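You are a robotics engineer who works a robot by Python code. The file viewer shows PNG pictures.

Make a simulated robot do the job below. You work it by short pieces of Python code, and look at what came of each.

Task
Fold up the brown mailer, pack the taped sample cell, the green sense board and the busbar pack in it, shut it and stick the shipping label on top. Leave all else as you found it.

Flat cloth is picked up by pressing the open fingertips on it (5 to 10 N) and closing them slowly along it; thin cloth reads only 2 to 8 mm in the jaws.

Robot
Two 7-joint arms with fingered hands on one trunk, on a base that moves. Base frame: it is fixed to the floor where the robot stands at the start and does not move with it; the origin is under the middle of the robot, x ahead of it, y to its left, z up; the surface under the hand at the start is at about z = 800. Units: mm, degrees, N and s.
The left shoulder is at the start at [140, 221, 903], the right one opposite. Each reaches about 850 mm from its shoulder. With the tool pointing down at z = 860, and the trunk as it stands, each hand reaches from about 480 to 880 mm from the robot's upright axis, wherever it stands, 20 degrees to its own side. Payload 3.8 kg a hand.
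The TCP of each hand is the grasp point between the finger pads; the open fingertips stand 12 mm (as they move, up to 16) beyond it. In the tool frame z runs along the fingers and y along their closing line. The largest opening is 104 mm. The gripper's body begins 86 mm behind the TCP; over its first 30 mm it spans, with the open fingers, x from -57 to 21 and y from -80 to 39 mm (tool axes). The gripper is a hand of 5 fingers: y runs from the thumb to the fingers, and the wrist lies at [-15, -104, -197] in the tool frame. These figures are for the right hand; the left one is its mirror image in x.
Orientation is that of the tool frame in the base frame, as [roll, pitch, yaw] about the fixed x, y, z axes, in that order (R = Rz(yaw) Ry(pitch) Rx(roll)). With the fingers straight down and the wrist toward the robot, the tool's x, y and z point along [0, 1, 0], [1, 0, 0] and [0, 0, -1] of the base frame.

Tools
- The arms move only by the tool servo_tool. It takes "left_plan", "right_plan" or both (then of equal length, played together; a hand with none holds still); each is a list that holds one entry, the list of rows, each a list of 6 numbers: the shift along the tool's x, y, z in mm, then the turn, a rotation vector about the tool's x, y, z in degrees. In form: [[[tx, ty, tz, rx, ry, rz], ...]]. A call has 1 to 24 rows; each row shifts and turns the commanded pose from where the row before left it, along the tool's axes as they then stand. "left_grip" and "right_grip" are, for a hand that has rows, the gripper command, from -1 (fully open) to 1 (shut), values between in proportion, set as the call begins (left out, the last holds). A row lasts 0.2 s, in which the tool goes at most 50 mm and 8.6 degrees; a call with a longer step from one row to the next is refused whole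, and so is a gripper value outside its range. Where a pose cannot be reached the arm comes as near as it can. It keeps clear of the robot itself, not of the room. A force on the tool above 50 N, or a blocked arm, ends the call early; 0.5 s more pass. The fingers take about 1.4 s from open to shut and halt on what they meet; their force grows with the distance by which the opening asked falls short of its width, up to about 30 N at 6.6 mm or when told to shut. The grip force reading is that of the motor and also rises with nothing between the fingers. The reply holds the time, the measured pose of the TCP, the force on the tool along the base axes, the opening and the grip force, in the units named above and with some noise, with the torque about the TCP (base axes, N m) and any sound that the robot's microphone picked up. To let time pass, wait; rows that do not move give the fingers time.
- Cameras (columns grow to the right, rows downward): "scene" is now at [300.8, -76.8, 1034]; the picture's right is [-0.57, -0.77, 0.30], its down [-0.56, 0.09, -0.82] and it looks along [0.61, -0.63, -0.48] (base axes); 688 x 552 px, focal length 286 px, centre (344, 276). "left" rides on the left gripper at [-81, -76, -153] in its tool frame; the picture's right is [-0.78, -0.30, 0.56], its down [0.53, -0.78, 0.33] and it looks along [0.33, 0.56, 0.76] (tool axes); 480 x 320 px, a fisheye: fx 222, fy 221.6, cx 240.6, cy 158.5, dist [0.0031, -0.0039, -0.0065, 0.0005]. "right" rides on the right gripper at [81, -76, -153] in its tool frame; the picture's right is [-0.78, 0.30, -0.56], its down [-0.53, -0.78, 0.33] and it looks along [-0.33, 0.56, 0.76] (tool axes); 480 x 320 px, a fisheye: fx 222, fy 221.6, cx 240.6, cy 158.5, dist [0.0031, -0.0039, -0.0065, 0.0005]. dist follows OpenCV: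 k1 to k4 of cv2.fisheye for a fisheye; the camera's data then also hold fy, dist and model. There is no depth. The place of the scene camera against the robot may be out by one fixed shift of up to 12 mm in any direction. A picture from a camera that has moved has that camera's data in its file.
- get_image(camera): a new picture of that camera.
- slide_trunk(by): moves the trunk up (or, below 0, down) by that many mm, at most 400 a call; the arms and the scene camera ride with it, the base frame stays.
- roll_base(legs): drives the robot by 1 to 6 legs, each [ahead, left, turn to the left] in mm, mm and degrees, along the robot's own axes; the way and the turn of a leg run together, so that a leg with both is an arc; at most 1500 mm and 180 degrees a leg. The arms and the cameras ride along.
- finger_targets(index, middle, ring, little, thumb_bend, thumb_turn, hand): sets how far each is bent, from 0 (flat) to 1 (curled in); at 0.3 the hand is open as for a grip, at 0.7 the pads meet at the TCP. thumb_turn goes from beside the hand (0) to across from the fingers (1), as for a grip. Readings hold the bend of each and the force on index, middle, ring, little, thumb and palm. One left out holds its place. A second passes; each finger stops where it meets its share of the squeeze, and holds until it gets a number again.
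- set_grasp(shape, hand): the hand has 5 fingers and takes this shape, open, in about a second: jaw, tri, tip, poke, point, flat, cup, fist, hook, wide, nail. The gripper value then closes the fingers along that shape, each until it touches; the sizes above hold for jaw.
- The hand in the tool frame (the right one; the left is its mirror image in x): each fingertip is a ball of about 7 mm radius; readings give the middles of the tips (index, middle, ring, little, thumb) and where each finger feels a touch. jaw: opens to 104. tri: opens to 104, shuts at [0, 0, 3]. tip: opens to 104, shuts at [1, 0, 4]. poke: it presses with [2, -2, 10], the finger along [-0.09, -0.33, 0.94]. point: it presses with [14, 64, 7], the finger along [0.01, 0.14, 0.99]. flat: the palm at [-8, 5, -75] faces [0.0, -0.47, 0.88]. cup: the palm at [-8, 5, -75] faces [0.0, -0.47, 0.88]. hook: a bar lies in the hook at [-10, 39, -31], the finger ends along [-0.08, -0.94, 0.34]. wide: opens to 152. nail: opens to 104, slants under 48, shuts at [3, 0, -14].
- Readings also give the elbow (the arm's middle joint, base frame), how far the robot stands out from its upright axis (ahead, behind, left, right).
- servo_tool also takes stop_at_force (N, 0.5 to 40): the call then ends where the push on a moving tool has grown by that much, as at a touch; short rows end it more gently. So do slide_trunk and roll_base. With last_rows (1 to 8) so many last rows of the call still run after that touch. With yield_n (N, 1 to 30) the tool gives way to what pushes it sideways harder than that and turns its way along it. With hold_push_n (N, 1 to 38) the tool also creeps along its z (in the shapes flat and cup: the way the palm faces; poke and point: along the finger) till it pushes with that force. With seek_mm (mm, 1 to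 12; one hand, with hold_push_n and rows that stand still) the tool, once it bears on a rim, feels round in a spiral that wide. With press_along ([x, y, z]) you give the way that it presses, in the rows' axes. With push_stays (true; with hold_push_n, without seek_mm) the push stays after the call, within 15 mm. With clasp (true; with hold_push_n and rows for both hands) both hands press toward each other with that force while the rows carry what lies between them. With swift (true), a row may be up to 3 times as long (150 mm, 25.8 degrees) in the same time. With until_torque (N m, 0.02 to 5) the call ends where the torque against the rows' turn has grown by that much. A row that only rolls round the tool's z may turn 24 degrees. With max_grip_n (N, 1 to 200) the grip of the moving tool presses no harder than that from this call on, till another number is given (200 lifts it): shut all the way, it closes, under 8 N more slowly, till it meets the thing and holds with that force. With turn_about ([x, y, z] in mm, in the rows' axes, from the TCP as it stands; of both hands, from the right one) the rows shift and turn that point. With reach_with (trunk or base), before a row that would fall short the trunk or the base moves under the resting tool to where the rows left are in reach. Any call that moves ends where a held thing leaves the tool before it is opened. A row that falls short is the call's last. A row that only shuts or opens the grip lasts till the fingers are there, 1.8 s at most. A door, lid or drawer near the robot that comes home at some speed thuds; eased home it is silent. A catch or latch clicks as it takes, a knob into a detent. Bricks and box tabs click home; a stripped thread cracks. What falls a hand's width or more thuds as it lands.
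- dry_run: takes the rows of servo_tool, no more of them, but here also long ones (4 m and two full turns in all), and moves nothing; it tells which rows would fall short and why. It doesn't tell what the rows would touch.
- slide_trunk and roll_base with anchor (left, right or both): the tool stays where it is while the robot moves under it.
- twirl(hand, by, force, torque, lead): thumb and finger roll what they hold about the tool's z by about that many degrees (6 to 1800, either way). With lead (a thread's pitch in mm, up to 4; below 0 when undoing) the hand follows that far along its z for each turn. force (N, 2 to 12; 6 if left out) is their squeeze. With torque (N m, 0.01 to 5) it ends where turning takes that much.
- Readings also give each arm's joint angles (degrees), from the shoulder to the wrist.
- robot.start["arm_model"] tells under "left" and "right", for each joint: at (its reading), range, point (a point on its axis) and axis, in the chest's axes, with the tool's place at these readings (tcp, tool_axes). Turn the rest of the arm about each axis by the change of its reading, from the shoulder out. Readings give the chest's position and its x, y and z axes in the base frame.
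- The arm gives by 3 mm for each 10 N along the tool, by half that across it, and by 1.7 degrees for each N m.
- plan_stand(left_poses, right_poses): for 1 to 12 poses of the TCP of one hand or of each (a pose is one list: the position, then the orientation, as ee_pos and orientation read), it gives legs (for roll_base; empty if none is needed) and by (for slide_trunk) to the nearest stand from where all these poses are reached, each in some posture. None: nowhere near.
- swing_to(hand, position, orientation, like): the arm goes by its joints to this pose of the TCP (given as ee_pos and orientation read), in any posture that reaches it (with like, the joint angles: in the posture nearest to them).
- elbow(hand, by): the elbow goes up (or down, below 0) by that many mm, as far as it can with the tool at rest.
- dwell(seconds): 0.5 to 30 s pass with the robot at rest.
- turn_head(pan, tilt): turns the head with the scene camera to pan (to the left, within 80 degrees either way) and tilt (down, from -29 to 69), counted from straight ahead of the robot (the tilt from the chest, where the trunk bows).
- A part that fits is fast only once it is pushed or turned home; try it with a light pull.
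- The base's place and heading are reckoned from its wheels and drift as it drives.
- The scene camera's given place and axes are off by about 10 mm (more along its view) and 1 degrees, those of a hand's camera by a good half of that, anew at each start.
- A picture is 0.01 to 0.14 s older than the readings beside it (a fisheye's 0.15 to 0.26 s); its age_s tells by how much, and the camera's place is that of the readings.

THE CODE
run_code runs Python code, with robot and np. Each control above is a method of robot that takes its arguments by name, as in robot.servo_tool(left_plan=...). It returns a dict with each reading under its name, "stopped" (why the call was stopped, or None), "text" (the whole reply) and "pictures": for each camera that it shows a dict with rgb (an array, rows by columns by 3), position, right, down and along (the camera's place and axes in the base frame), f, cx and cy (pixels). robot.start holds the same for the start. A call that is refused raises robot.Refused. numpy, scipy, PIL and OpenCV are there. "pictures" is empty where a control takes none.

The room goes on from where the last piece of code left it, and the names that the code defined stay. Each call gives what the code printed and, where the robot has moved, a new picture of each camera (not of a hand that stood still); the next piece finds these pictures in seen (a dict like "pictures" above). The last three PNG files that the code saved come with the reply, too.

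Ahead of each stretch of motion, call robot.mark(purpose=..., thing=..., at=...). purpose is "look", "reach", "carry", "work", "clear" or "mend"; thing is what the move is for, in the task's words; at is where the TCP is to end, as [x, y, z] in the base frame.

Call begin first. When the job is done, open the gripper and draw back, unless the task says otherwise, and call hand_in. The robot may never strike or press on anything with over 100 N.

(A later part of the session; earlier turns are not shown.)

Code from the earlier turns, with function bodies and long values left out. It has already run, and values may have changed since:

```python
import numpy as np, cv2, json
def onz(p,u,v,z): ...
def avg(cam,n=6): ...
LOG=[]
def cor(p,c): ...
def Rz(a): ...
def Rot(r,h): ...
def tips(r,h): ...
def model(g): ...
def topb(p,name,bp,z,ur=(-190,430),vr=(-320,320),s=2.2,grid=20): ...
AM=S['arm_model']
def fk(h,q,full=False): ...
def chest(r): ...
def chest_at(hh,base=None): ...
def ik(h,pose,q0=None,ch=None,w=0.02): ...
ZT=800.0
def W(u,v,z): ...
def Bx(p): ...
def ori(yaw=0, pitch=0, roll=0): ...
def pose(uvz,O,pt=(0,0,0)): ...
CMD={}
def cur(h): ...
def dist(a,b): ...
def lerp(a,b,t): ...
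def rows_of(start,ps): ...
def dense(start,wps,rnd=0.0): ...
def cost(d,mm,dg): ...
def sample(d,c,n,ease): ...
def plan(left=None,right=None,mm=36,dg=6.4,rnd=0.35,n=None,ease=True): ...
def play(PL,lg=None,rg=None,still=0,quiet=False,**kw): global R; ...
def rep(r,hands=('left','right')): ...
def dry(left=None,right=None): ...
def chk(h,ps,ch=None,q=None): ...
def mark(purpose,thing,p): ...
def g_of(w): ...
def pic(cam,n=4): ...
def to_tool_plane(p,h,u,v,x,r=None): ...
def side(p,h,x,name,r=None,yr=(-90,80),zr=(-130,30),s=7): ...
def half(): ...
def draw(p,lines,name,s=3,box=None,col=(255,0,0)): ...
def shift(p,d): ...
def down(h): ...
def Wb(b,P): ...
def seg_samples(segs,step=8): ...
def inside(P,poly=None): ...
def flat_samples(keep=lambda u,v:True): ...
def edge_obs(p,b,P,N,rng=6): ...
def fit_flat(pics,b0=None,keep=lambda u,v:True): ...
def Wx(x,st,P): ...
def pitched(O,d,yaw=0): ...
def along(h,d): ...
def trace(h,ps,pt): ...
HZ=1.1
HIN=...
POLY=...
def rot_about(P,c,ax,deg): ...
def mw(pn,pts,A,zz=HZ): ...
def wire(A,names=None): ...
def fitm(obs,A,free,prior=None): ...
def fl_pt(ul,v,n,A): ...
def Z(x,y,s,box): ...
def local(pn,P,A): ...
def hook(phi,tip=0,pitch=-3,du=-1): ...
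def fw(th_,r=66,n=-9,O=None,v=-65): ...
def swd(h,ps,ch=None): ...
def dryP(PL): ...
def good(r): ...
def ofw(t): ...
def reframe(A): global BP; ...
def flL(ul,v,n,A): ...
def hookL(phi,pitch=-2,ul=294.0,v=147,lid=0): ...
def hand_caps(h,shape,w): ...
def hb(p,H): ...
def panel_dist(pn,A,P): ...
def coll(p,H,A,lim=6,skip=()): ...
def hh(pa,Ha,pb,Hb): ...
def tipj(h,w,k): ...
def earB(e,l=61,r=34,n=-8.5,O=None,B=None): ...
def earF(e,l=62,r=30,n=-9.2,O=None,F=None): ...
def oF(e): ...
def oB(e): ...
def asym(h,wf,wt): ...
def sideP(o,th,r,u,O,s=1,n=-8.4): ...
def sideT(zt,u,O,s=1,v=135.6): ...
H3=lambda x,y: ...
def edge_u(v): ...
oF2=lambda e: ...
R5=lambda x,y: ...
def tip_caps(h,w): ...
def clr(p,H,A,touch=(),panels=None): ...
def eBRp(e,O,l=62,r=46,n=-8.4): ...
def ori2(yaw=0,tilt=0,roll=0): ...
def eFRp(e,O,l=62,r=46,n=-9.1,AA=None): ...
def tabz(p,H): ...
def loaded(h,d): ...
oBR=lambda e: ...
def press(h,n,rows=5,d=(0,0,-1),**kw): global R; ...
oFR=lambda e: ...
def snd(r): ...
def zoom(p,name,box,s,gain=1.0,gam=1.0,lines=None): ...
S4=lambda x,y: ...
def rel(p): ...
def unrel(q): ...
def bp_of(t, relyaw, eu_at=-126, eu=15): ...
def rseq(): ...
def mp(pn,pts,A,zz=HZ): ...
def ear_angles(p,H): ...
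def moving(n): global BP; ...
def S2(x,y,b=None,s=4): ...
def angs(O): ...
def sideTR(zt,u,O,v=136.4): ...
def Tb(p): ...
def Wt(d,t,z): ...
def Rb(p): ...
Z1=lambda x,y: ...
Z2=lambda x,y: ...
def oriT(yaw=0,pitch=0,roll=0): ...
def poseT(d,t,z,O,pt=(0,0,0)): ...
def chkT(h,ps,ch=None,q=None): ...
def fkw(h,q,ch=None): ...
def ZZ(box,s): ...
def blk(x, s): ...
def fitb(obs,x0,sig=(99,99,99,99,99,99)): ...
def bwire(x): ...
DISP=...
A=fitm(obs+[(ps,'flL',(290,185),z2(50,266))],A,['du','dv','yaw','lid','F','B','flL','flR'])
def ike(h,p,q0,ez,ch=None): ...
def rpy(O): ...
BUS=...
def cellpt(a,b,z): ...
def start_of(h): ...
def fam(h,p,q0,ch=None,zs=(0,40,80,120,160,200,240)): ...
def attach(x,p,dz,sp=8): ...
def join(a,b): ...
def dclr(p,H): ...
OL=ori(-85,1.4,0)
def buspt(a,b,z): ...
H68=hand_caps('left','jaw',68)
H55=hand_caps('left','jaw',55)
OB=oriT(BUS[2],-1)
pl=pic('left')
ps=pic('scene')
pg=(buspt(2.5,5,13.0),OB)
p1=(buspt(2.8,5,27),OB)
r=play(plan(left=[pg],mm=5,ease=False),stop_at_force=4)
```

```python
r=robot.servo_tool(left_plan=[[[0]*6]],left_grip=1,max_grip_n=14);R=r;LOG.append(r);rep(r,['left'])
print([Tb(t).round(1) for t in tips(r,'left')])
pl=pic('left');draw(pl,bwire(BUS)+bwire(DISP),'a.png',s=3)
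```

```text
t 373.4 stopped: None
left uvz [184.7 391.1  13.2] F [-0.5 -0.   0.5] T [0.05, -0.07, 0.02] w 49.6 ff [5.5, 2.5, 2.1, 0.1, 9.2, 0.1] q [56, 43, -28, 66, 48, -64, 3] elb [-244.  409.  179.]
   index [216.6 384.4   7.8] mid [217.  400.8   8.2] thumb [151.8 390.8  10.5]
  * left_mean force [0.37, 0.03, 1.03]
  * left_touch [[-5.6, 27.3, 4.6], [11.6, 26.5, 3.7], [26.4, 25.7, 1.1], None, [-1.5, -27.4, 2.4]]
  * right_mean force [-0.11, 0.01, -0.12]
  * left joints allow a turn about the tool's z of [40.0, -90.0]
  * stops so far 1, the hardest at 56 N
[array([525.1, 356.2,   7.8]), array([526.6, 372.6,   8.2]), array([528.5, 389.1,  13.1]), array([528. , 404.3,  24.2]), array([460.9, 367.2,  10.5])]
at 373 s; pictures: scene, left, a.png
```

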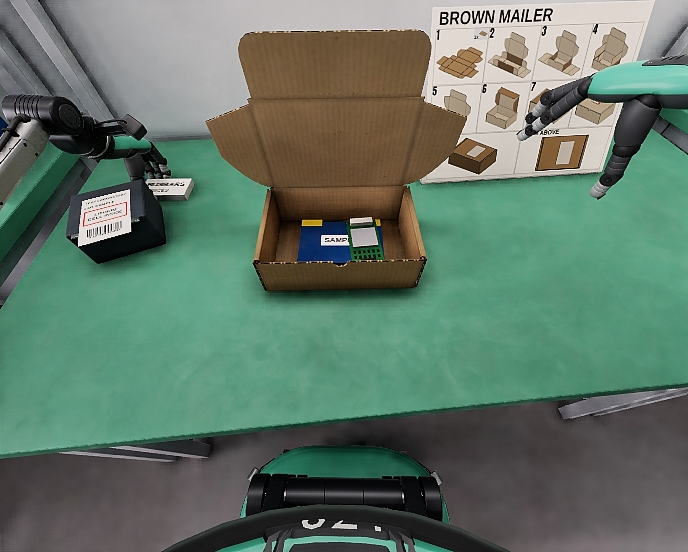

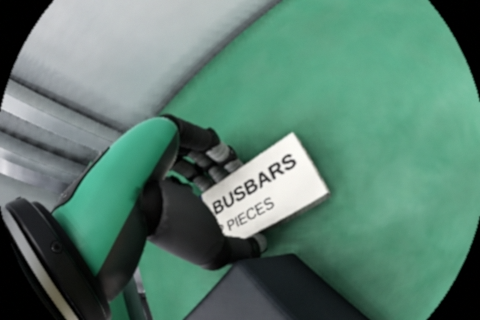

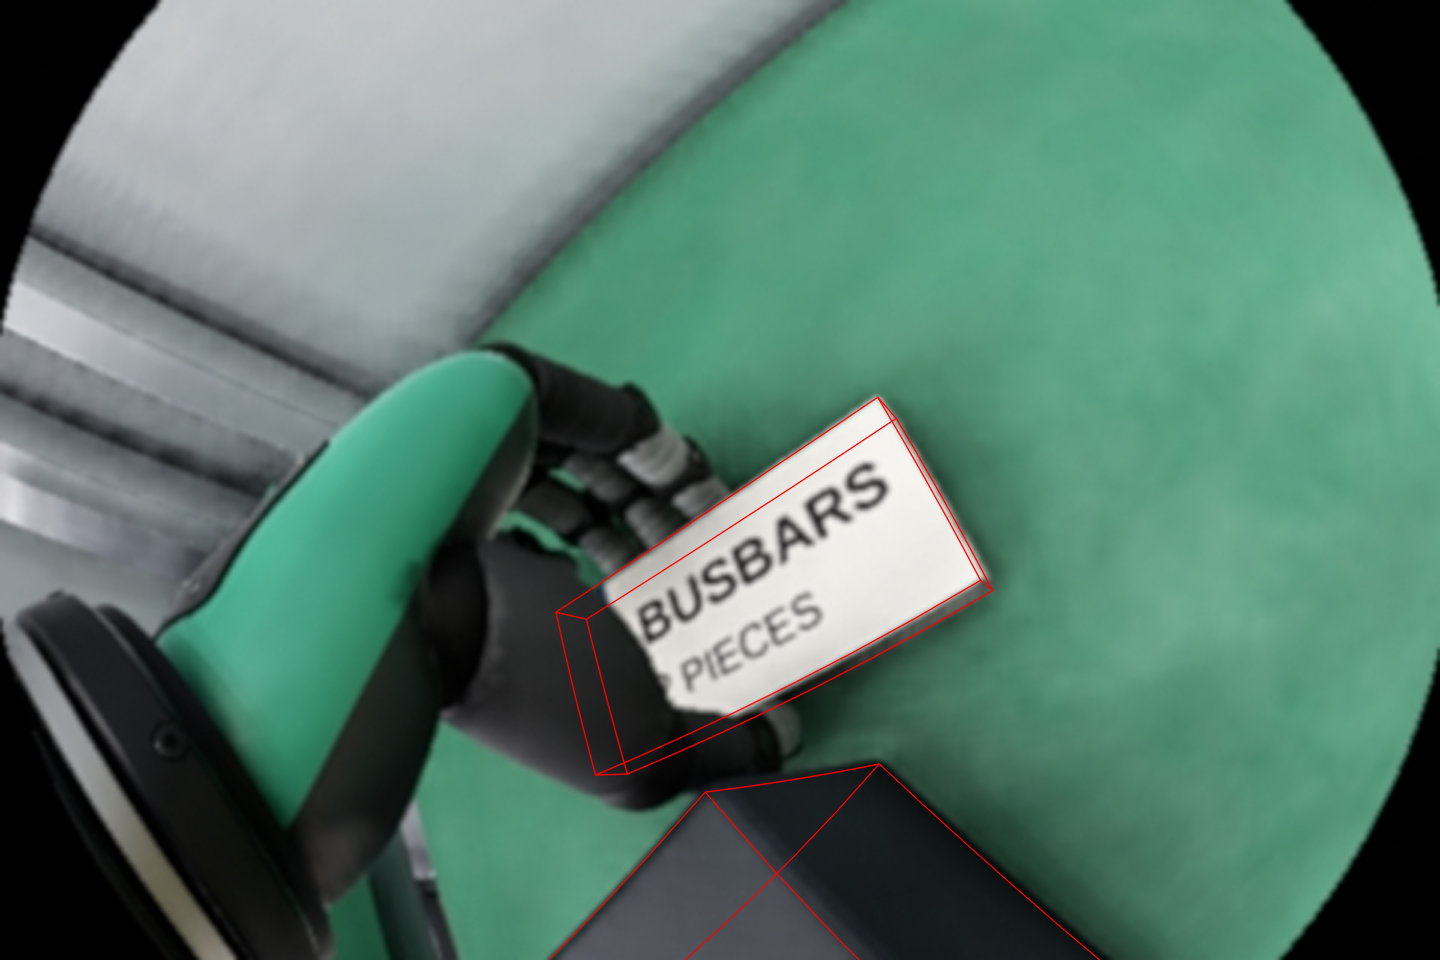

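```python
pc=cur('left')
BUS2=BUS.copy();BUS2[0]+=1.5
IT=attach(BUS2,pc,0);HB=join(H55,IT)
print(angs(OL) if 'angs' in globals() else '', )
OL2=ori(-88,0,0)
# where does pack sit in tool frame
print(IT[0].min(0).round(1),IT[0].max(0).round(1))
def packpose(O,uv,z):
    c=(IT[0].min(0)+IT[0].max(0))/2
    return (W(uv[0],uv[1],z+7)-O@c,O)
for yaw in(-90,-88,-85):
  for u in(-6,0,4):
    O=ori(yaw,0,0)
    p=packpose(O,(u,42),29.3)
    print(yaw,u,Bx(p[0]).round(1),'|',coll(p,HB,A,lim=10),'|',coll(p,H68,A,lim=10))
```

```text
[-85.    1.4   0. ]
[-66.9 -28.9  -1.6] [54.2 26.9 13.9]
-90 -6 [ 0.4 41.  42.5] |  | 
-90 0 [ 6.4 41.  42.5] | lid-wrist:8 flL-wrist:6 | lid-wrist:8 flL-wrist:6
-90 4 [10.4 41.  42.5] | lid-wrist:4 tuck-wrist:8 flL-wrist:2 | lid-wrist:4 tuck-wrist:8 flL-wrist:2
-88 -6 [ 0.4 41.2 42.5] |  | 
-88 0 [ 6.4 41.2 42.5] | flL-wrist:9 | flL-wrist:9
-88 4 [10.4 41.2 42.5] | lid-wrist:7 flL-wrist:5 | lid-wrist:7 flL-wrist:5
-85 -6 [ 0.4 41.6 42.5] |  | 
-85 0 [ 6.4 41.6 42.5] |  | 
-85 4 [10.4 41.6 42.5] | flL-wrist:10 | flL-wrist:10
at 373 s; pictures: none, as the robot has not moved
```

```python
OP=ori(-85,0,0)
pfin=packpose(OP,(0,42),29.3)
up=shift(pc,(0,0,0));up=(pc[0]+np.array([0,0,118.]),pc[1])
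way=[up,poseT(345,270,142,oriT(-35)),pose((-18,125,130),ori(-72)),pose((-8,46,112),OP),(pfin[0]+np.array([0,0,40.]),OP),(pfin[0]+np.array([0,0,12.]),OP)]
PL=plan(left=way,mm=34,dg=6.4)
for p in PL['left']:
    print(Bx(p[0]).round(),dclr(p,HB),'|',coll(p,HB,A,lim=14))
print(dryP(PL))
```

```text
[185. 391.  36.] 16 | 
[185. 391.  61.] 16 | 
[185. 391.  87.] 21 | 
[179. 387. 114.] 32 | 
[157. 370. 131.] 41 | 
[129. 350. 135.] 45 | 
[ 98. 327. 138.] 48 | 
[ 68. 301. 140.] 49 | 
[ 43. 271. 140.] 50 | 
[ 26. 240. 139.] 58 | 
[ 14. 209. 136.] 79 | flL-little:11 flL-ring:9
[  3. 179. 134.] 107 | flL-little:4 flL-littleT:10 flL-palm:9
[ -7. 150. 131.] 137 | flL-palm:12
[-14. 121. 128.] 169 | 
[-14.  90. 122.] 202 | 
[-10.  62. 115.] 230 | 
[ -2.  44. 100.] 240 | F-item:11 lid-palm:13
[ 6. 42. 78.] 228 | lid-little:13 lid-palm:9 lid-wrist:10 tuck-wrist:10 flL-wrist:11
[ 6. 42. 54.] 214 | lid-palm:12 lid-wrist:13 flL-wrist:13
19 rows; every row is in reach
left shoulder-wrist 391 550; 
True
at 373 s; pictures: scene
```

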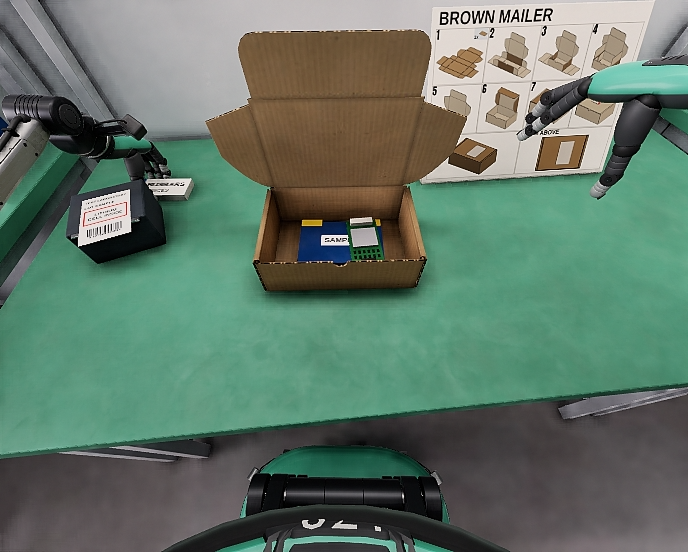

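```python
way=[up,poseT(322,272,142,oriT(-35)),pose((-32,130,130),ori(-72)),pose((-8,46,114),OP),pose((0,42,92),OP)]
PL=plan(left=way,mm=34,dg=6.4)
bad=[(Bx(p[0]).round().tolist(),coll(p,HB,A,lim=12)) for p in PL['left'] if coll(p,HB,A,lim=12)];print(bad,min(dclr(p,HB) for p in PL['left']))
if dryP(PL) and not [b for b in bad if 'flL' in b[1] and b[0][1]>100]:
    mark('carry','busbar pack',pfin)
    r=play(PL)
    pl=pic('left');ps=pic('scene')
    pc2=cur('left');Pw=IT[0]@pc2[1].T+pc2[0]
    lo,hi=IT[0].min(0),IT[0].max(0)
    def itw(p,lo,hi):
        c=[(lo[0],lo[1]),(hi[0],lo[1]),(hi[0],hi[1]),(lo[0],hi[1]),(lo[0],lo[1])]
        return [[p[0]+p[1]@np.array([x,y,z]) for x,y in c] for z in(lo[2],hi[2])]
    draw(pl,itw(pc2,lo,hi)+wire(A),'a.png',s=3);draw(ps,itw(pc2,lo,hi)+wire(A),'b.png',s=4,box=(200,20,480,310))
```

```text
[([-0.0, 42.0, 92.0], 'F-item:11')] 16
18 rows; every row is in reach
left shoulder-wrist 375 550; 
left err [0.4 0.1]; 
t 377.6 stopped: None
left uvz [ 0.1 41.8 91.7] F [-0.2 -0.1 -0.9] T [0.03, 0.0, 0.02] w 47.1 ff [6.8, 4.4, 2.3, 0.0, 13.6, 0.1] q [58, 32, -41, 101, 78, -85, -33] elb [-215.  355.  160.]
   index [-3.  10.8 87.9] mid [13.5 10.7 87.4] thumb [-3.  74.6 88.8]
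  * left_touch [[-5.9, 27.0, 4.2], [10.0, 26.7, 3.6], [27.3, 25.9, -0.6], None, [0.1, -27.7, 2.3]]
  * left joints allow a turn about the tool's z of [140.0, -190.0]
  * stops so far 1, the hardest at 56 N
at 378 s; pictures: scene, left, a.png, b.png
```

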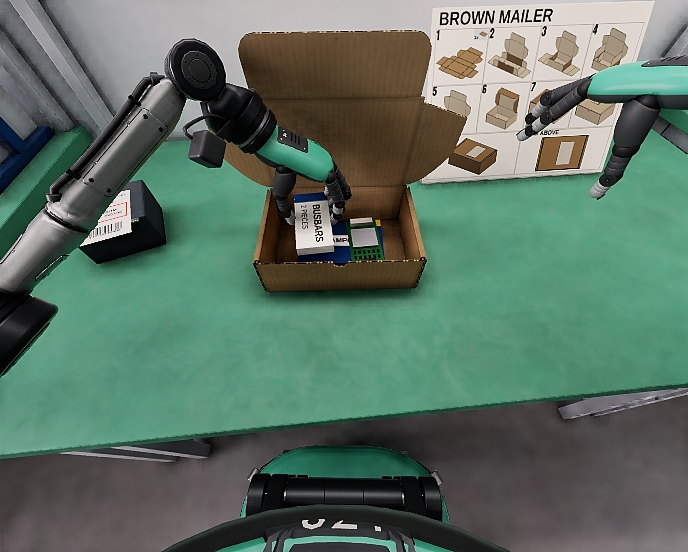

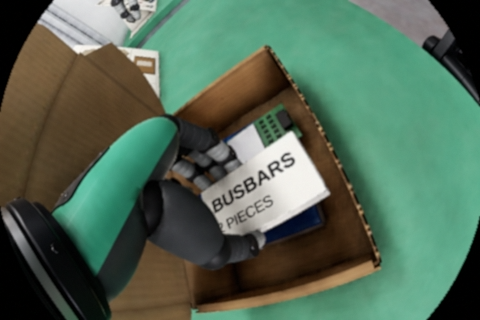

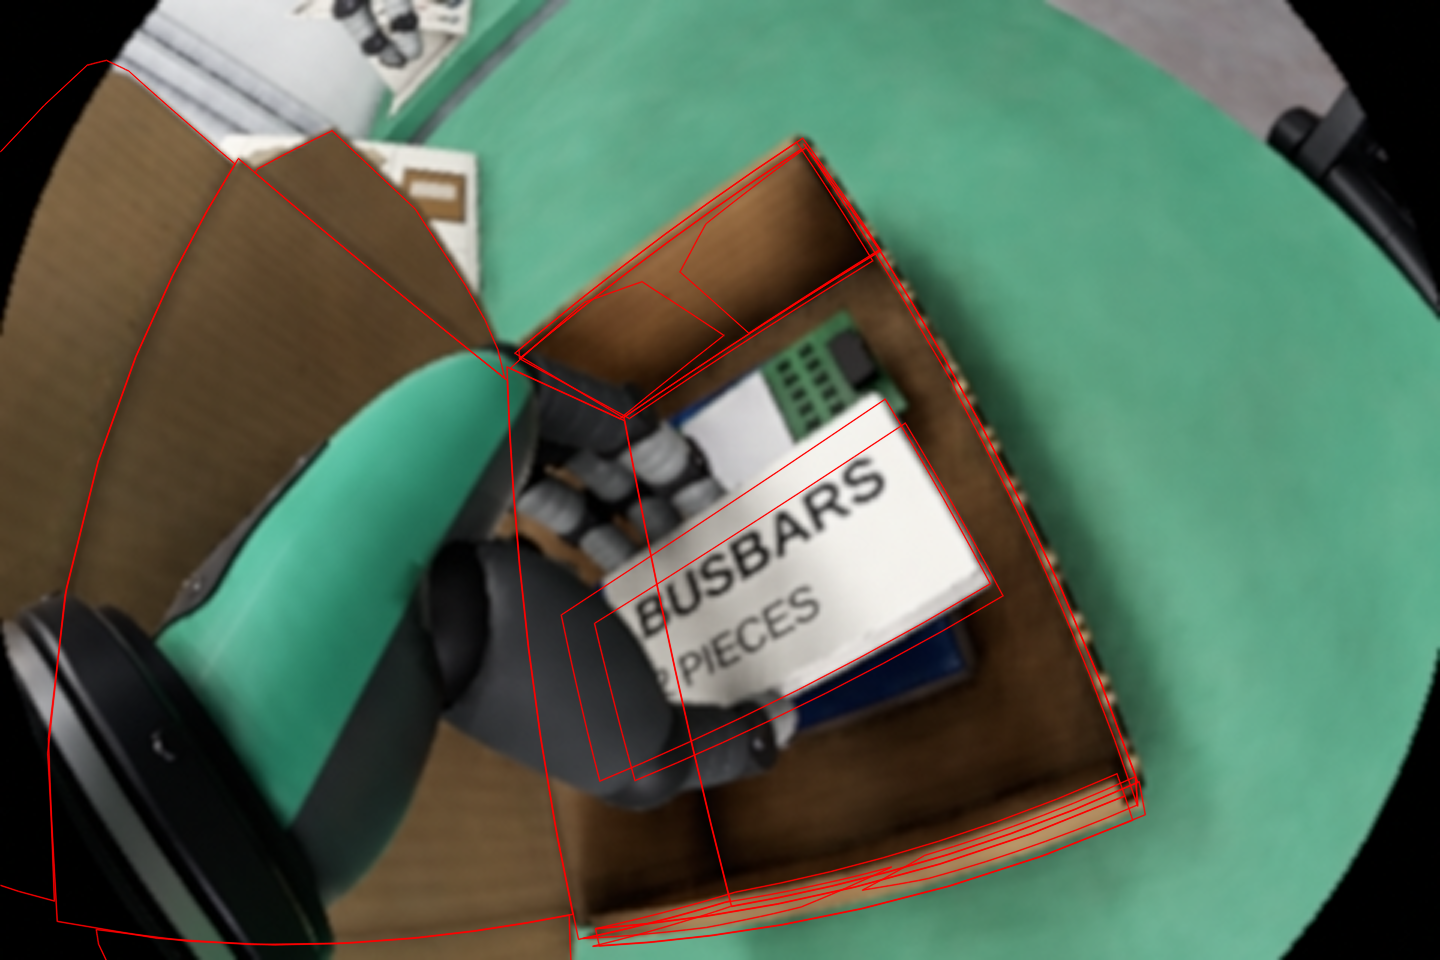

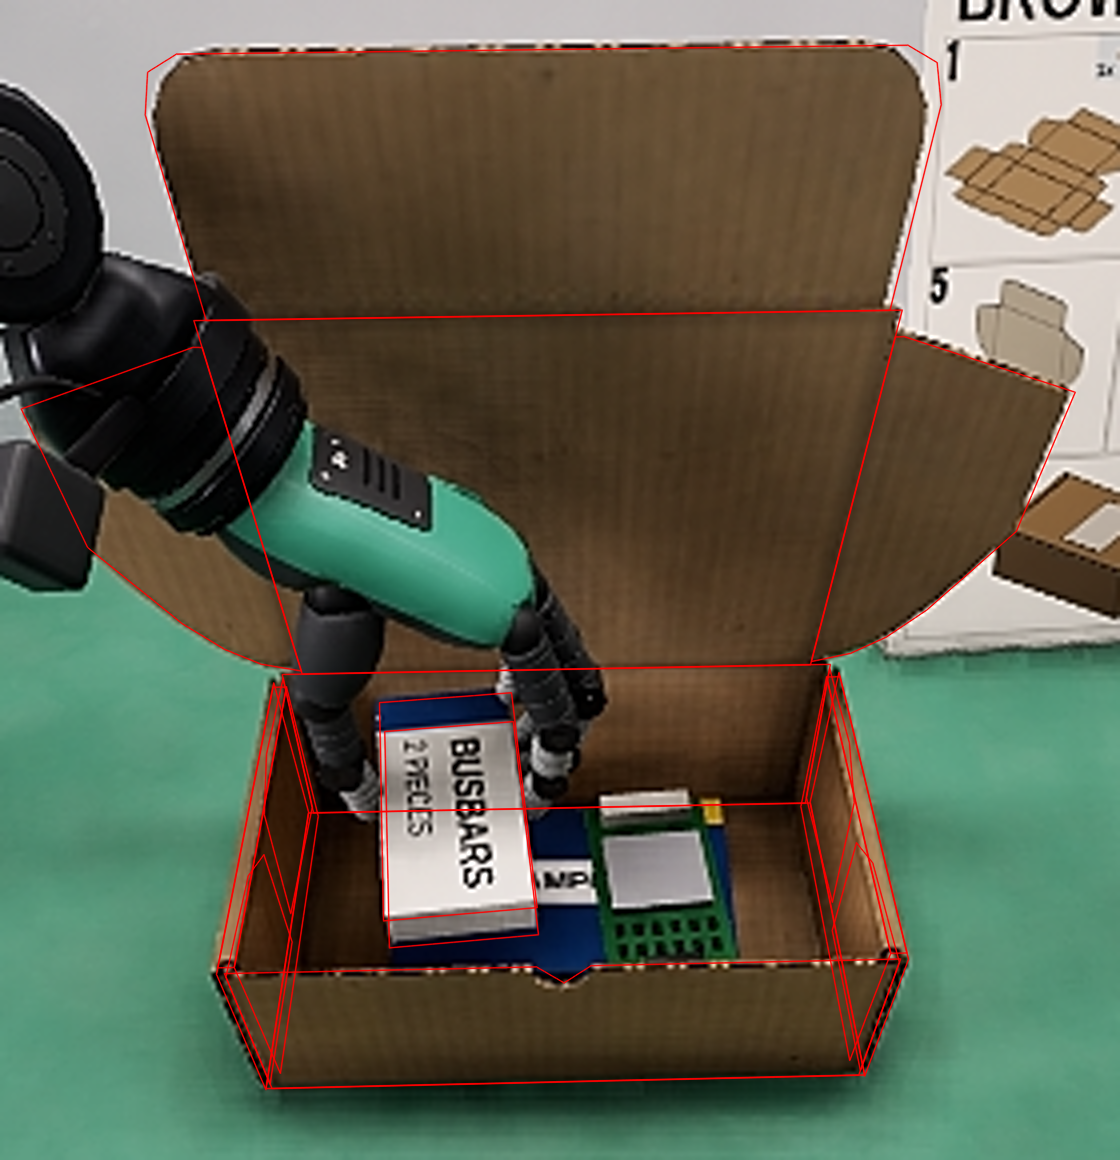

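```python
pfin=pose((6,41,41.0),OP)
r=play(plan(left=[pose((5,41,52),OP)],mm=18),quiet=True)
r=play(plan(left=[pfin],mm=4,ease=False),stop_at_force=2.5)
```

```text
left err [1.8 0.1]; 
t 380.0 stopped: stopped in row 3 (left hand): the force on the tool changed by as much as was asked; the commanded pose now lies on the row's line, as far along as the tool got
left uvz [ 6.8 41.8 42.4] F [0.4 0.8 0. ] T [-0.01, -0.01, 0.04] w 48.1 ff [7.3, 4.4, 2.1, 0.0, 13.7, 0.0] q [54, 31, -42, 98, 75, -81, -37] elb [-224.  353.  146.]
   index [ 4.7 10.6 38.1] mid [20.3 10.8 38.1] thumb [ 3.  74.1 39.1]
  * left_touch [[-6.2, 27.2, 3.9], [9.6, 26.6, 3.3], [27.3, 25.4, 0.7], None, [-0.7, -28.0, 2.8]]
  * left joints allow a turn about the tool's z of [140.0, -110.0]
  * stops so far 1, the hardest at 56 N
  * stopped in row 3 (left hand) the force on the tool changed by as much as was asked; the commanded pose now lies on the row's line, as far along as the tool got
at 380 s; pictures: scene, left
```

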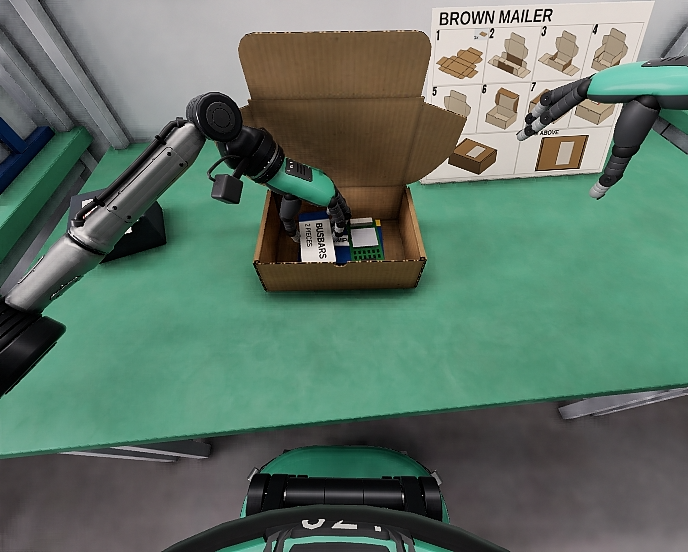

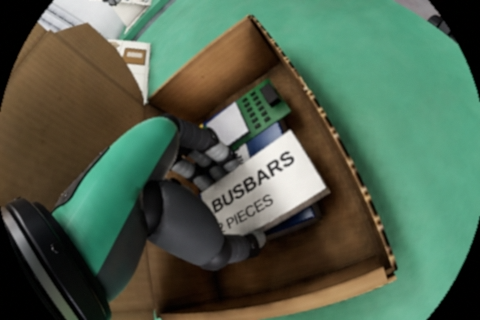

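```python
pup=pose((-4,42,100),OP)
mark('clear','busbar pack',pup)
p0=cur('left')
r=robot.servo_tool(left_plan=[[[0,0,0,0,0,0],[0,0,-0.7,0,0,0]]],left_grip=g_of(65),max_grip_n=200);R=r;LOG.append(r);CMD.pop('left',None)
print(r['left_width'],r['left_finger forces'],r['stopped'])
if r['left_width']>60 and max(r['left_finger forces'])<1:
    r=play(plan(left=[pose((5,42,66),OP),pup],mm=22))
    pl=pic('left');ps=pic('scene')
    draw(pl,wire(A),'a.png',s=3);draw(ps,wire(A),'b.png',s=4,box=(200,20,480,310))
```

```text
65.5 [0.0, 0.1, 0.1, 0.0, 0.0, 0.1] None
left err [3.1 0.1]; 
t 382.7 stopped: None
left uvz [ -6.3  41.4 102. ] F [-0.1  0.3  0.4] T [0.0, -0.02, 0.04] w 65.6 ff [0.1, 0.0, 0.0, 0.1, 0.1, 0.1] q [58, 32, -40, 102, 78, -86, -32] elb [-218.  359.  163.]
   index [-8.6  1.1 98.3] mid [ 8.2  2.5 97.9] thumb [-9.8 82.4 99.4]
  * left joints allow a turn about the tool's z of [140.0, -100.0]
  * stops so far 1, the hardest at 56 N
at 383 s; pictures: scene, left, a.png, b.png
```

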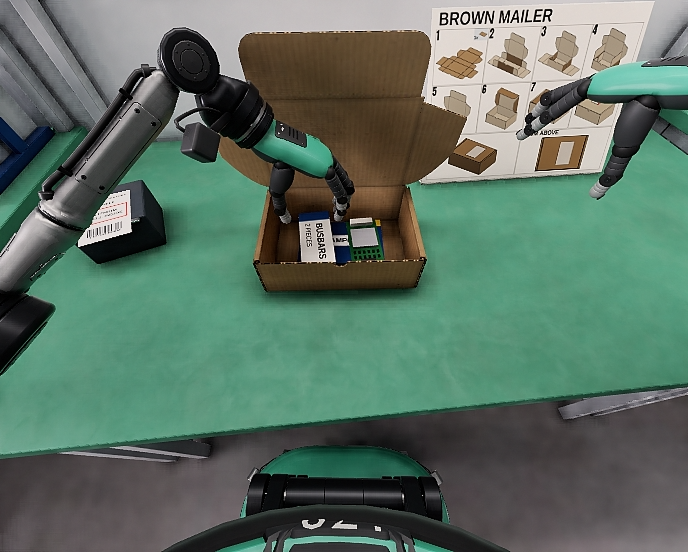

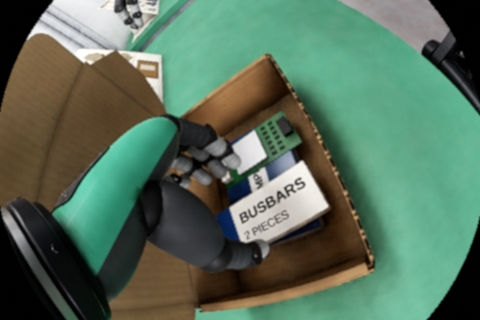

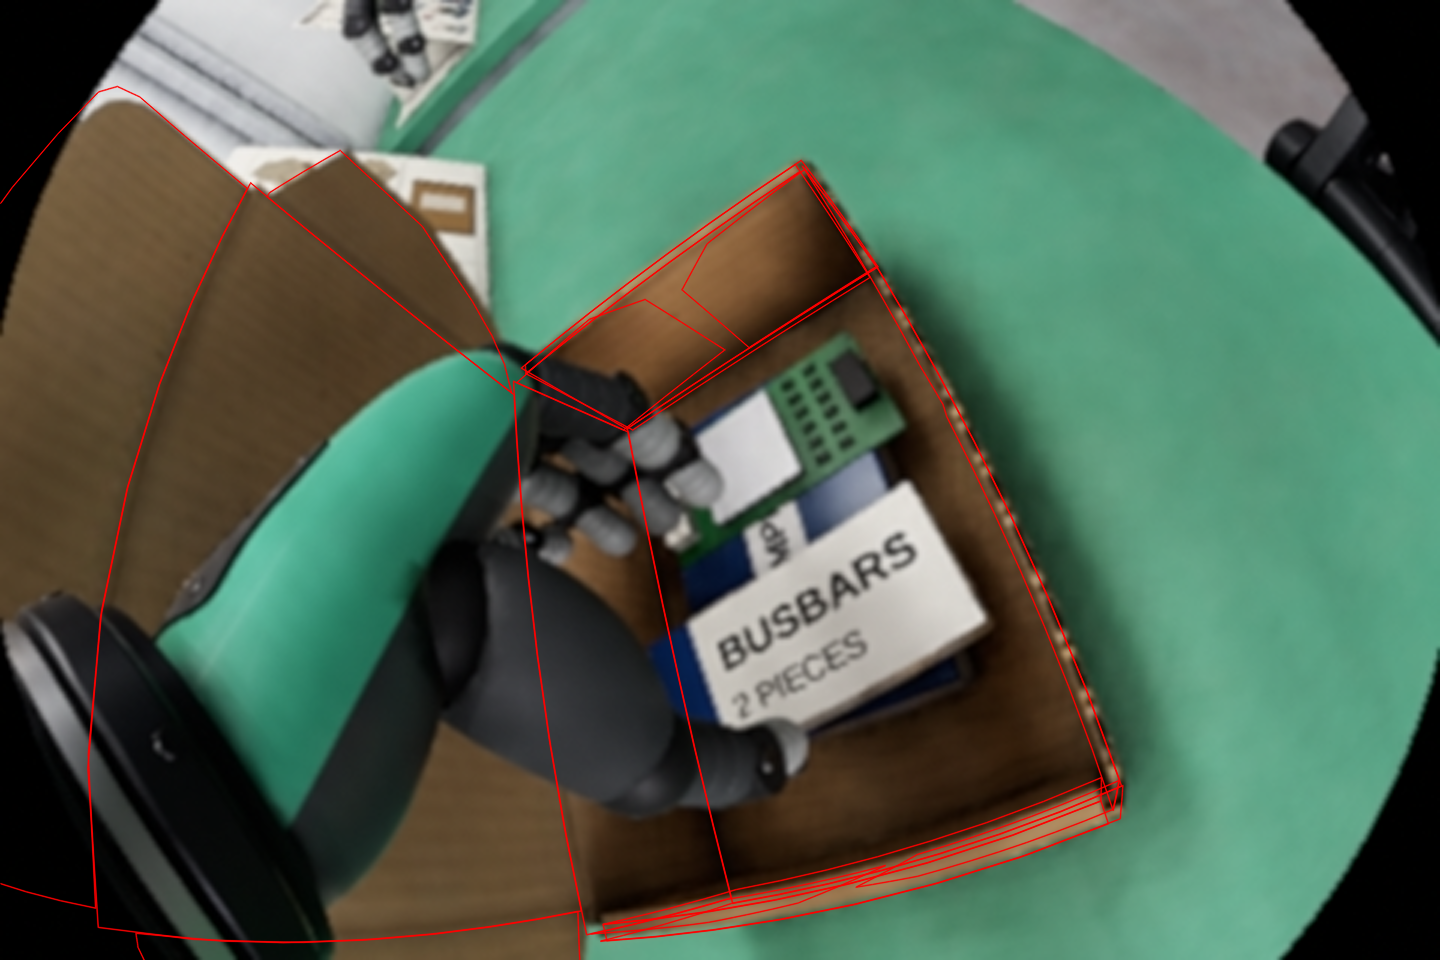

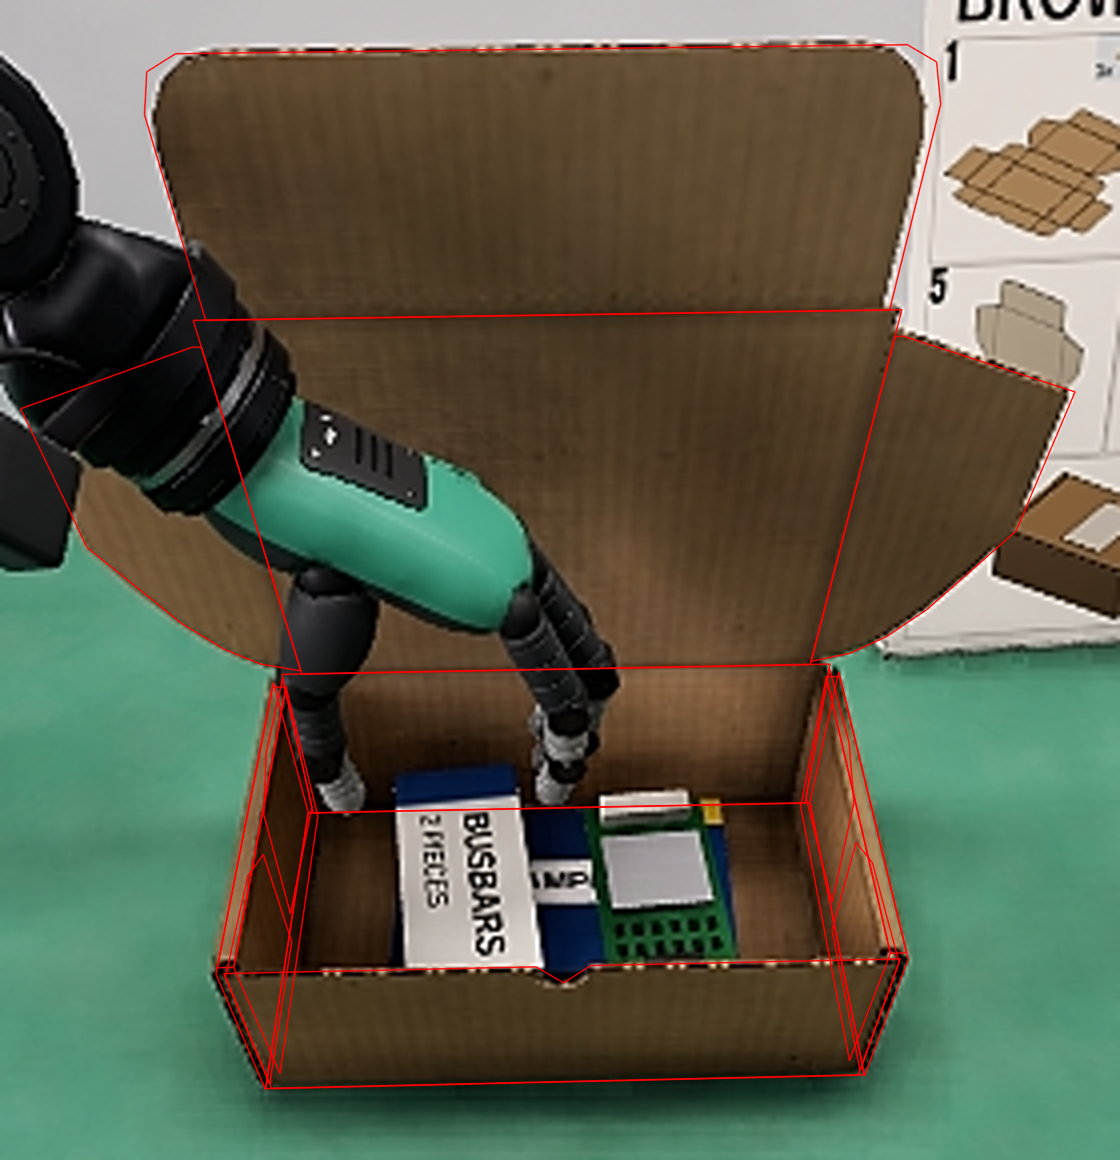

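```python
print(POLY['lid'],POLY['tuck'],POLY['flL'],POLY['F'],HIN['lid'],HIN['tuck'],HIN['flL'],HZ)
print([ (r['clock'],r['right_contact_force'][2],r['right_width']) for r in LOG if 'right_contact_force' in r and r['right_contact_force'][2]<-3][-12:])
print(AM['left']['range'])
c,C=chest(R);print(Bx(c),[Bx(c+C@np.array(AM[h]['point'][1])).round() for h in('left','right')])
# items' front edges
for nm,uv,z in(('board fr',(848/3,335/3),31.5),('board fl',(906/3,426/3),31.5),('bus fr',(908/3,481/3),43.5),('bus fl',(991/3,622/3),43.5)):
    print(nm,Bx(onz(pl,uv[0],uv[1],ZT+z)).round(1))
```

```text
[(160, 115), (322, 115), (322, -115), (160, -115)] [(322, 111), (380, 111), (390, 107), (394, 98), (394, -98), (390, -107), (380, -111), (322, -111)] [(162, 115), (166, 132), (175, 146), (190, 160), (230, 185), (290, 185), (313, 118), (313, 115)] [(-81.5, 124), (-160, 124), (-160, 10), (-150, 0), (-160, -10), (-160, -124), (-81.5, -124)] ('B', (160, 0), (0, -1, 0)) ('lid', (322, 0), (0, -1, 0)) ('lid', (0, 115), (1, 0, 0)) 1.1
[(344.4, -8.4, 98.8), (345.9, -8.6, 99.7), (348.4, -7.7, 99.9), (352.4, -9.1, 99.9), (354.1, -8.3, 100.0), (355.9, -5.1, 100.1)]
[[-66.0, 170.0], [-23.0, 147.0], [-147.0, 147.0], [2.0, 144.0], [-164.0, 164.0], [-115.0, 115.0], [-172.0, 172.0]]
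[-475.34    6.27  322.6 ] [array([-428.,  226.,  316.]), array([-445., -216.,  316.])]
board fr [-57.9 -72.8  31.5]
board fl [-63.  -21.2  31.5]
bus fr [-57.2   5.   43.5]
bus fl [-64.3  61.1  43.5]
at 383 s; pictures: none, as the robot has not moved
```

```python
B0=float(A['B'])
def AA(al,th=0,fl=-2,fr=-2,B=None):
    X=dict(A);X['B']=B or B0;X['lid']=al+90-X['B'];X['tuck']=th;X['flL']=fl;X['flR']=fr;return X
al0=A['lid']+A['B']-90;print(al0)
# check sign conventions
print(mp('tuck',[(394,0)],AA(0,90)),mp('flL',[(290,185)],AA(0,0,90,90)),mp('flR',[(290,-185)],AA(0,0,90,90)))
def Ppose(al,th,pitch,v=45,dt=63.5,yaw=0):
    X=AA(al,th);p=mp('tuck',[(322+dt-3.5,v)],X)[0]
    return pose(p,ori(yaw,pitch,0),pt=(0,0,3.5))
HL0=hand_caps('left','jaw',2);HL30=hand_caps('left','jaw',36)
for pit0,pit1,al1 in((25,95,0),(30,90,-5),(20,90,-5)):
    ps_=[Ppose(al0+(al1-al0)*t,106*t,pit0+(pit1-pit0)*t) for t in np.linspace(0,1,6)]
    print([Bx(p[0]).round().tolist() for p in ps_]);chk('left',ps_,q=[60,30,-20,100,20,-80,0]);print(swd('left',ps_).round())
    for t,p in zip(np.linspace(0,1,6),ps_): print('   ',coll(p,HL0,AA(al0+(al1-al0)*t,106*t),lim=4))
```

```text
9.639448516048773
[[ 17.61   0.   241.18]] [[ 19.61 115.   209.18]] [[  19.61 -115.    209.18]]
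[[51.0, 45.0, 301.0], [37.0, 45.0, 295.0], [26.0, 45.0, 282.0], [20.0, 45.0, 265.0], [21.0, 45.0, 245.0], [28.0, 45.0, 224.0]]
left err 0.0 [  63.    7.  -32.  120.   -1. -110.   33.] elb [-178.  234.  161.] wr [-127.   60.  436.]
left err 0.0 [  55.   14.  -38.  131.  -11. -100.   38.] elb [-205.  268.  130.] wr [-169.   60.  383.]
left err 0.0 [ 48.  22. -46. 137. -26. -87.  48.] elb [-239.  309.  107.] wr [-195.   60.  318.]
left err 0.0 [ 41.  30. -54. 136. -47. -75.  62.] elb [-271.  347.   99.] wr [-202.   60.  246.]
left err 0.0 [ 40.  35. -62. 129. -70. -71.  81.] elb [-285.  367.  102.] wr [-190.   60.  173.]
left err 0.0 [ 42.  35. -69. 116. -91. -75. 100.] elb [-279.  367.  106.] wr [-159.   60.  103.]
[364. 315. 286. 289. 323. 381.]
    tuck-indexT:-1 tuck-littleT:-1 tuck-middleT:-0 tuck-ringT:-2 tuck-thumbT:-0
    tuck-indexT:-0 tuck-littleT:-0 tuck-middleT:-0 tuck-ringT:-1 tuck-thumbT:-0
    tuck-indexT:-0 tuck-littleT:1 tuck-middleT:-0 tuck-ringT:-1 tuck-thumbT:-0
    tuck-indexT:-0 tuck-littleT:1 tuck-middleT:-0 tuck-ringT:-0 tuck-thumbT:-0
    tuck-indexT:-0 tuck-littleT:2 tuck-middleT:-1 tuck-ringT:-0 tuck-thumbT:-0
    tuck-indexT:-1 tuck-littleT:3 tuck-middleT:-1 tuck-ringT:0 tuck-thumbT:-0
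[[51.0, 45.0, 301.0], [40.0, 45.0, 296.0], [33.0, 45.0, 284.0], [30.0, 45.0, 268.0], [33.0, 45.0, 249.0], [41.0, 45.0, 229.0]]
left err 0.0 [  60.    8.  -33.  123.   -5. -106.   33.] elb [-187.  240.  148.] wr [-138.   60.  420.]
left err 0.0 [ 54.  14. -39. 131. -14. -96.  38.] elb [-211.  270.  123.] wr [-169.   60.  372.]
left err 0.0 [ 47.  21. -45. 136. -27. -85.  47.] elb [-242.  306.  103.] wr [-188.   60.  316.]
left err 0.0 [ 41.  28. -52. 135. -45. -74.  60.] elb [-270.  338.   95.] wr [-193.   60.  253.]
left err 0.0 [ 38.  33. -58. 129. -65. -68.  77.] elb [-286.  359.   96.] wr [-182.   60.  188.]
left err 0.0 [ 40.  34. -64. 118. -85. -70.  95.] elb [-283.  363.  100.] wr [-156.   60.  125.]
[350. 313. 292. 294. 323. 371.]
    tuck-indexT:-1 tuck-littleT:-1 tuck-middleT:-1 tuck-ringT:-2 tuck-thumbT:-0
    tuck-indexT:-1 tuck-littleT:-1 tuck-middleT:-0 tuck-ringT:-2 tuck-thumbT:-0
    tuck-indexT:-0 tuck-littleT:0 tuck-middleT:-0 tuck-ringT:-1 tuck-thumbT:-0
    tuck-indexT:-0 tuck-littleT:1 tuck-middleT:-0 tuck-ringT:-1 tuck-thumbT:-0
    tuck-indexT:-0 tuck-littleT:2 tuck-middleT:-1 tuck-ringT:-0 tuck-thumbT:-0
    tuck-indexT:-1 tuck-littleT:3 tuck-middleT:-1 tuck-ringT:0 tuck-thumbT:-0
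[[51.0, 45.0, 301.0], [41.0, 45.0, 296.0], [33.0, 45.0, 285.0], [30.0, 45.0, 269.0], [33.0, 45.0, 250.0], [41.0, 45.0, 229.0]]
left err 0.0 [  69.   10.  -34.  116.    9. -113.   38.] elb [-165.  250.  187.] wr [-114.   60.  451.]
left err 0.0 [  62.   16.  -40.  127.   -1. -104.   43.] elb [-186.  281.  159.] wr [-156.   60.  401.]
left err 0.0 [ 55.  24. -47. 135. -16. -93.  50.] elb [-214.  318.  136.] wr [-183.   60.  339.]
left err 0.0 [ 49.  32. -56. 136. -36. -81.  62.] elb [-244.  351.  124.] wr [-193.   60.  269.]
left err 0.0 [ 46.  36. -64. 130. -59. -75.  78.] elb [-263.  371.  121.] wr [-184.   60.  196.]
left err 0.0 [ 47.  37. -71. 118. -81. -75.  96.] elb [-263.  371.  121.] wr [-156.   60.  125.]
[380. 330. 297. 291. 318. 371.]
    tuck-indexT:-0 tuck-littleT:-0 tuck-middleT:-0 tuck-ringT:-1 tuck-thumbT:-0
    tuck-indexT:-0 tuck-littleT:0 tuck-middleT:-0 tuck-ringT:-1 tuck-thumbT:-0
    tuck-indexT:-0 tuck-littleT:1 tuck-middleT:-0 tuck-ringT:-1 tuck-thumbT:-0
    tuck-indexT:-0 tuck-littleT:2 tuck-middleT:-0 tuck-ringT:-0 tuck-thumbT:-0
    tuck-indexT:-1 tuck-littleT:3 tuck-middleT:-1 tuck-ringT:-0 tuck-thumbT:-0
    tuck-indexT:-1 tuck-littleT:3 tuck-middleT:-1 tuck-ringT:0 tuck-thumbT:-0
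at 383 s; pictures: none, as the robot has not moved
```

```python
print(R['right_fingertips'],R['right_width'])
HRW=hand_caps('right','jaw',104);HLW=hand_caps('left','jaw',104)
def fpt(h,al,ph,r=118,d=45,off=8.4):
    s=1 if h=='left' else -1;X=AA(al,0,ph,ph)
    return mp('flL' if s>0 else 'flR',[(160+r,s*(115+d),HZ-off)],X)[0]
IDX={'left':np.array([-6.5,58.5,3.3]),'right':np.array(R['right_fingertips'][0])}
def Fpose(h,al,ph,yaw=0,pitch=0,roll=55,**k):
    s=1 if h=='left' else -1
    return pose(fpt(h,al,ph,**k),ori(s*yaw,pitch,-s*roll),pt=IDX[h])
for h,H in(('right',HRW),('left',HLW)):
    seq=[(10,-2,-5),(10,20,0),(10,45,5),(10,70,10),(10,94,15),(25,94,15),(38,93,15),(50,92,15)]
    ps_=[Fpose(h,a,f,y) for a,f,y in seq]
    chk(h,ps_,q=None);print(swd(h,ps_).round())
    for (a,f,y),p in zip(seq,ps_): print('  ',a,f,Bx(p[0]).round(),coll(p,H,AA(a,48,f,f),lim=8))
```

```text
[[6.7, 60.2, 2.1], [-11.1, 62.5, 1.7], [-28.4, 62.3, -1.5], [-43.8, 59.9, -21.0], [0.9, -62.4, 0.0]] 109.2
right err 0.0 [ 32.  40.  -2. 112.  82. -71.  37.] elb [-342. -408.  119.] wr [ -70. -349.  294.]
right err 0.0 [ 25.  41.   1. 120.  77. -69.  44.] elb [-368. -410.  110.] wr [-103. -336.  291.]
right err 0.0 [ 19.  40.   3. 128.  69. -67.  53.] elb [-390. -407.  100.] wr [-136. -314.  287.]
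right err 0.0 [ 16.  38.   2. 135.  59. -67.  62.] elb [-401. -398.   90.] wr [-162. -283.  285.]
right err 0.0 [ 16.  35.  -3. 140.  46. -69.  71.] elb [-399. -383.   79.] wr [-180. -247.  284.]
right err 9.4 [  8.  34.  -0. 142.  48. -67.  66.] elb [-431. -380.   73.] wr [-193. -254.  263.]
right err 16.8 [  1.  32.   2. 142.  50. -63.  60.] elb [-462. -370.   66.] wr [-201. -261.  237.]
right err 17.8 [ -6.  29.   3. 142.  50. -60.  54.] elb [-493. -356.   62.] wr [-213. -264.  209.]
[399. 364. 326. 292. 269. 247. 237. 235.]
   10 -2 [  19. -170.  193.] flR-index:-4 flR-indexT:-2 flR-middle:-5 flR-middleT:-4 flR-ring:1 flR-ringT:-5
   10 20 [   2. -166.  190.] flR-index:1 flR-indexT:-2 flR-middle:2 flR-middleT:-1 flR-ringT:2
   10 45 [ -17. -153.  187.] flR-index:5 flR-indexT:-2 flR-middleT:2
   10 70 [ -30. -133.  184.] flR-indexT:-2 flR-middleT:6
   10 94 [ -35. -110.  183.] flR-indexT:-1
   25 94 [ -61. -110.  163.] flR-indexT:-1
   38 93 [ -78. -111.  140.] flR-indexT:-1
   50 92 [ -89. -112.  116.] flR-indexT:-1
left err 0.0 [ 27.  29.  10. 116.  73. -83.  37.] elb [-319.  366.   82.] wr [-68. 350. 295.]
left err 0.0 [ 21.  27.  13. 124.  68. -81.  42.] elb [-344.  363.   70.] wr [-101.  337.  292.]
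left err 0.0 [ 16.  25.  13. 132.  62. -80.  48.] elb [-367.  354.   59.] wr [-134.  314.  288.]
left err 0.0 [ 12.  23.  10. 139.  52. -79.  55.] elb [-383.  343.   50.] wr [-161.  284.  286.]
left err 5.7 [ 13.  22.   4. 142.  43. -79.  62.] elb [-382.  333.   47.] wr [-171.  252.  286.]
left err 20.9 [  6.  23.   7. 142.  49. -75.  58.] elb [-412.  343.   47.] wr [-176.  264.  263.]
left err 28.0 [ -1.  24.   8. 142.  52. -68.  54.] elb [-447.  351.   51.] wr [-185.  272.  234.]
left err 28.7 [ -9.  25.   9. 142.  53. -60.  50.] elb [-482.  355.   58.] wr [-198.  274.  204.]
[381. 346. 308. 275. 252. 231. 221. 220.]
   10 -2 [ 21. 171. 194.] flL-index:-2 flL-indexT:-0 flL-middle:-4 flL-middleT:-2 flL-ring:3 flL-ringT:-3
   10 20 [  3. 167. 191.] flL-index:3 flL-indexT:-0 flL-middle:4 flL-middleT:1 flL-ringT:4
   10 45 [-15. 154. 187.] flL-index:7 flL-indexT:-0 flL-middleT:4
   10 70 [-28. 134. 185.] flL-indexT:-0 flL-middleT:7
   10 94 [-34. 111. 184.] flL-indexT:-0
   25 94 [-60. 111. 163.] flL-indexT:0
   38 93 [-77. 112. 141.] flL-indexT:0
   50 92 [-88. 113. 117.] flL-indexT:-0
at 383 s; pictures: none, as the robot has not moved
```

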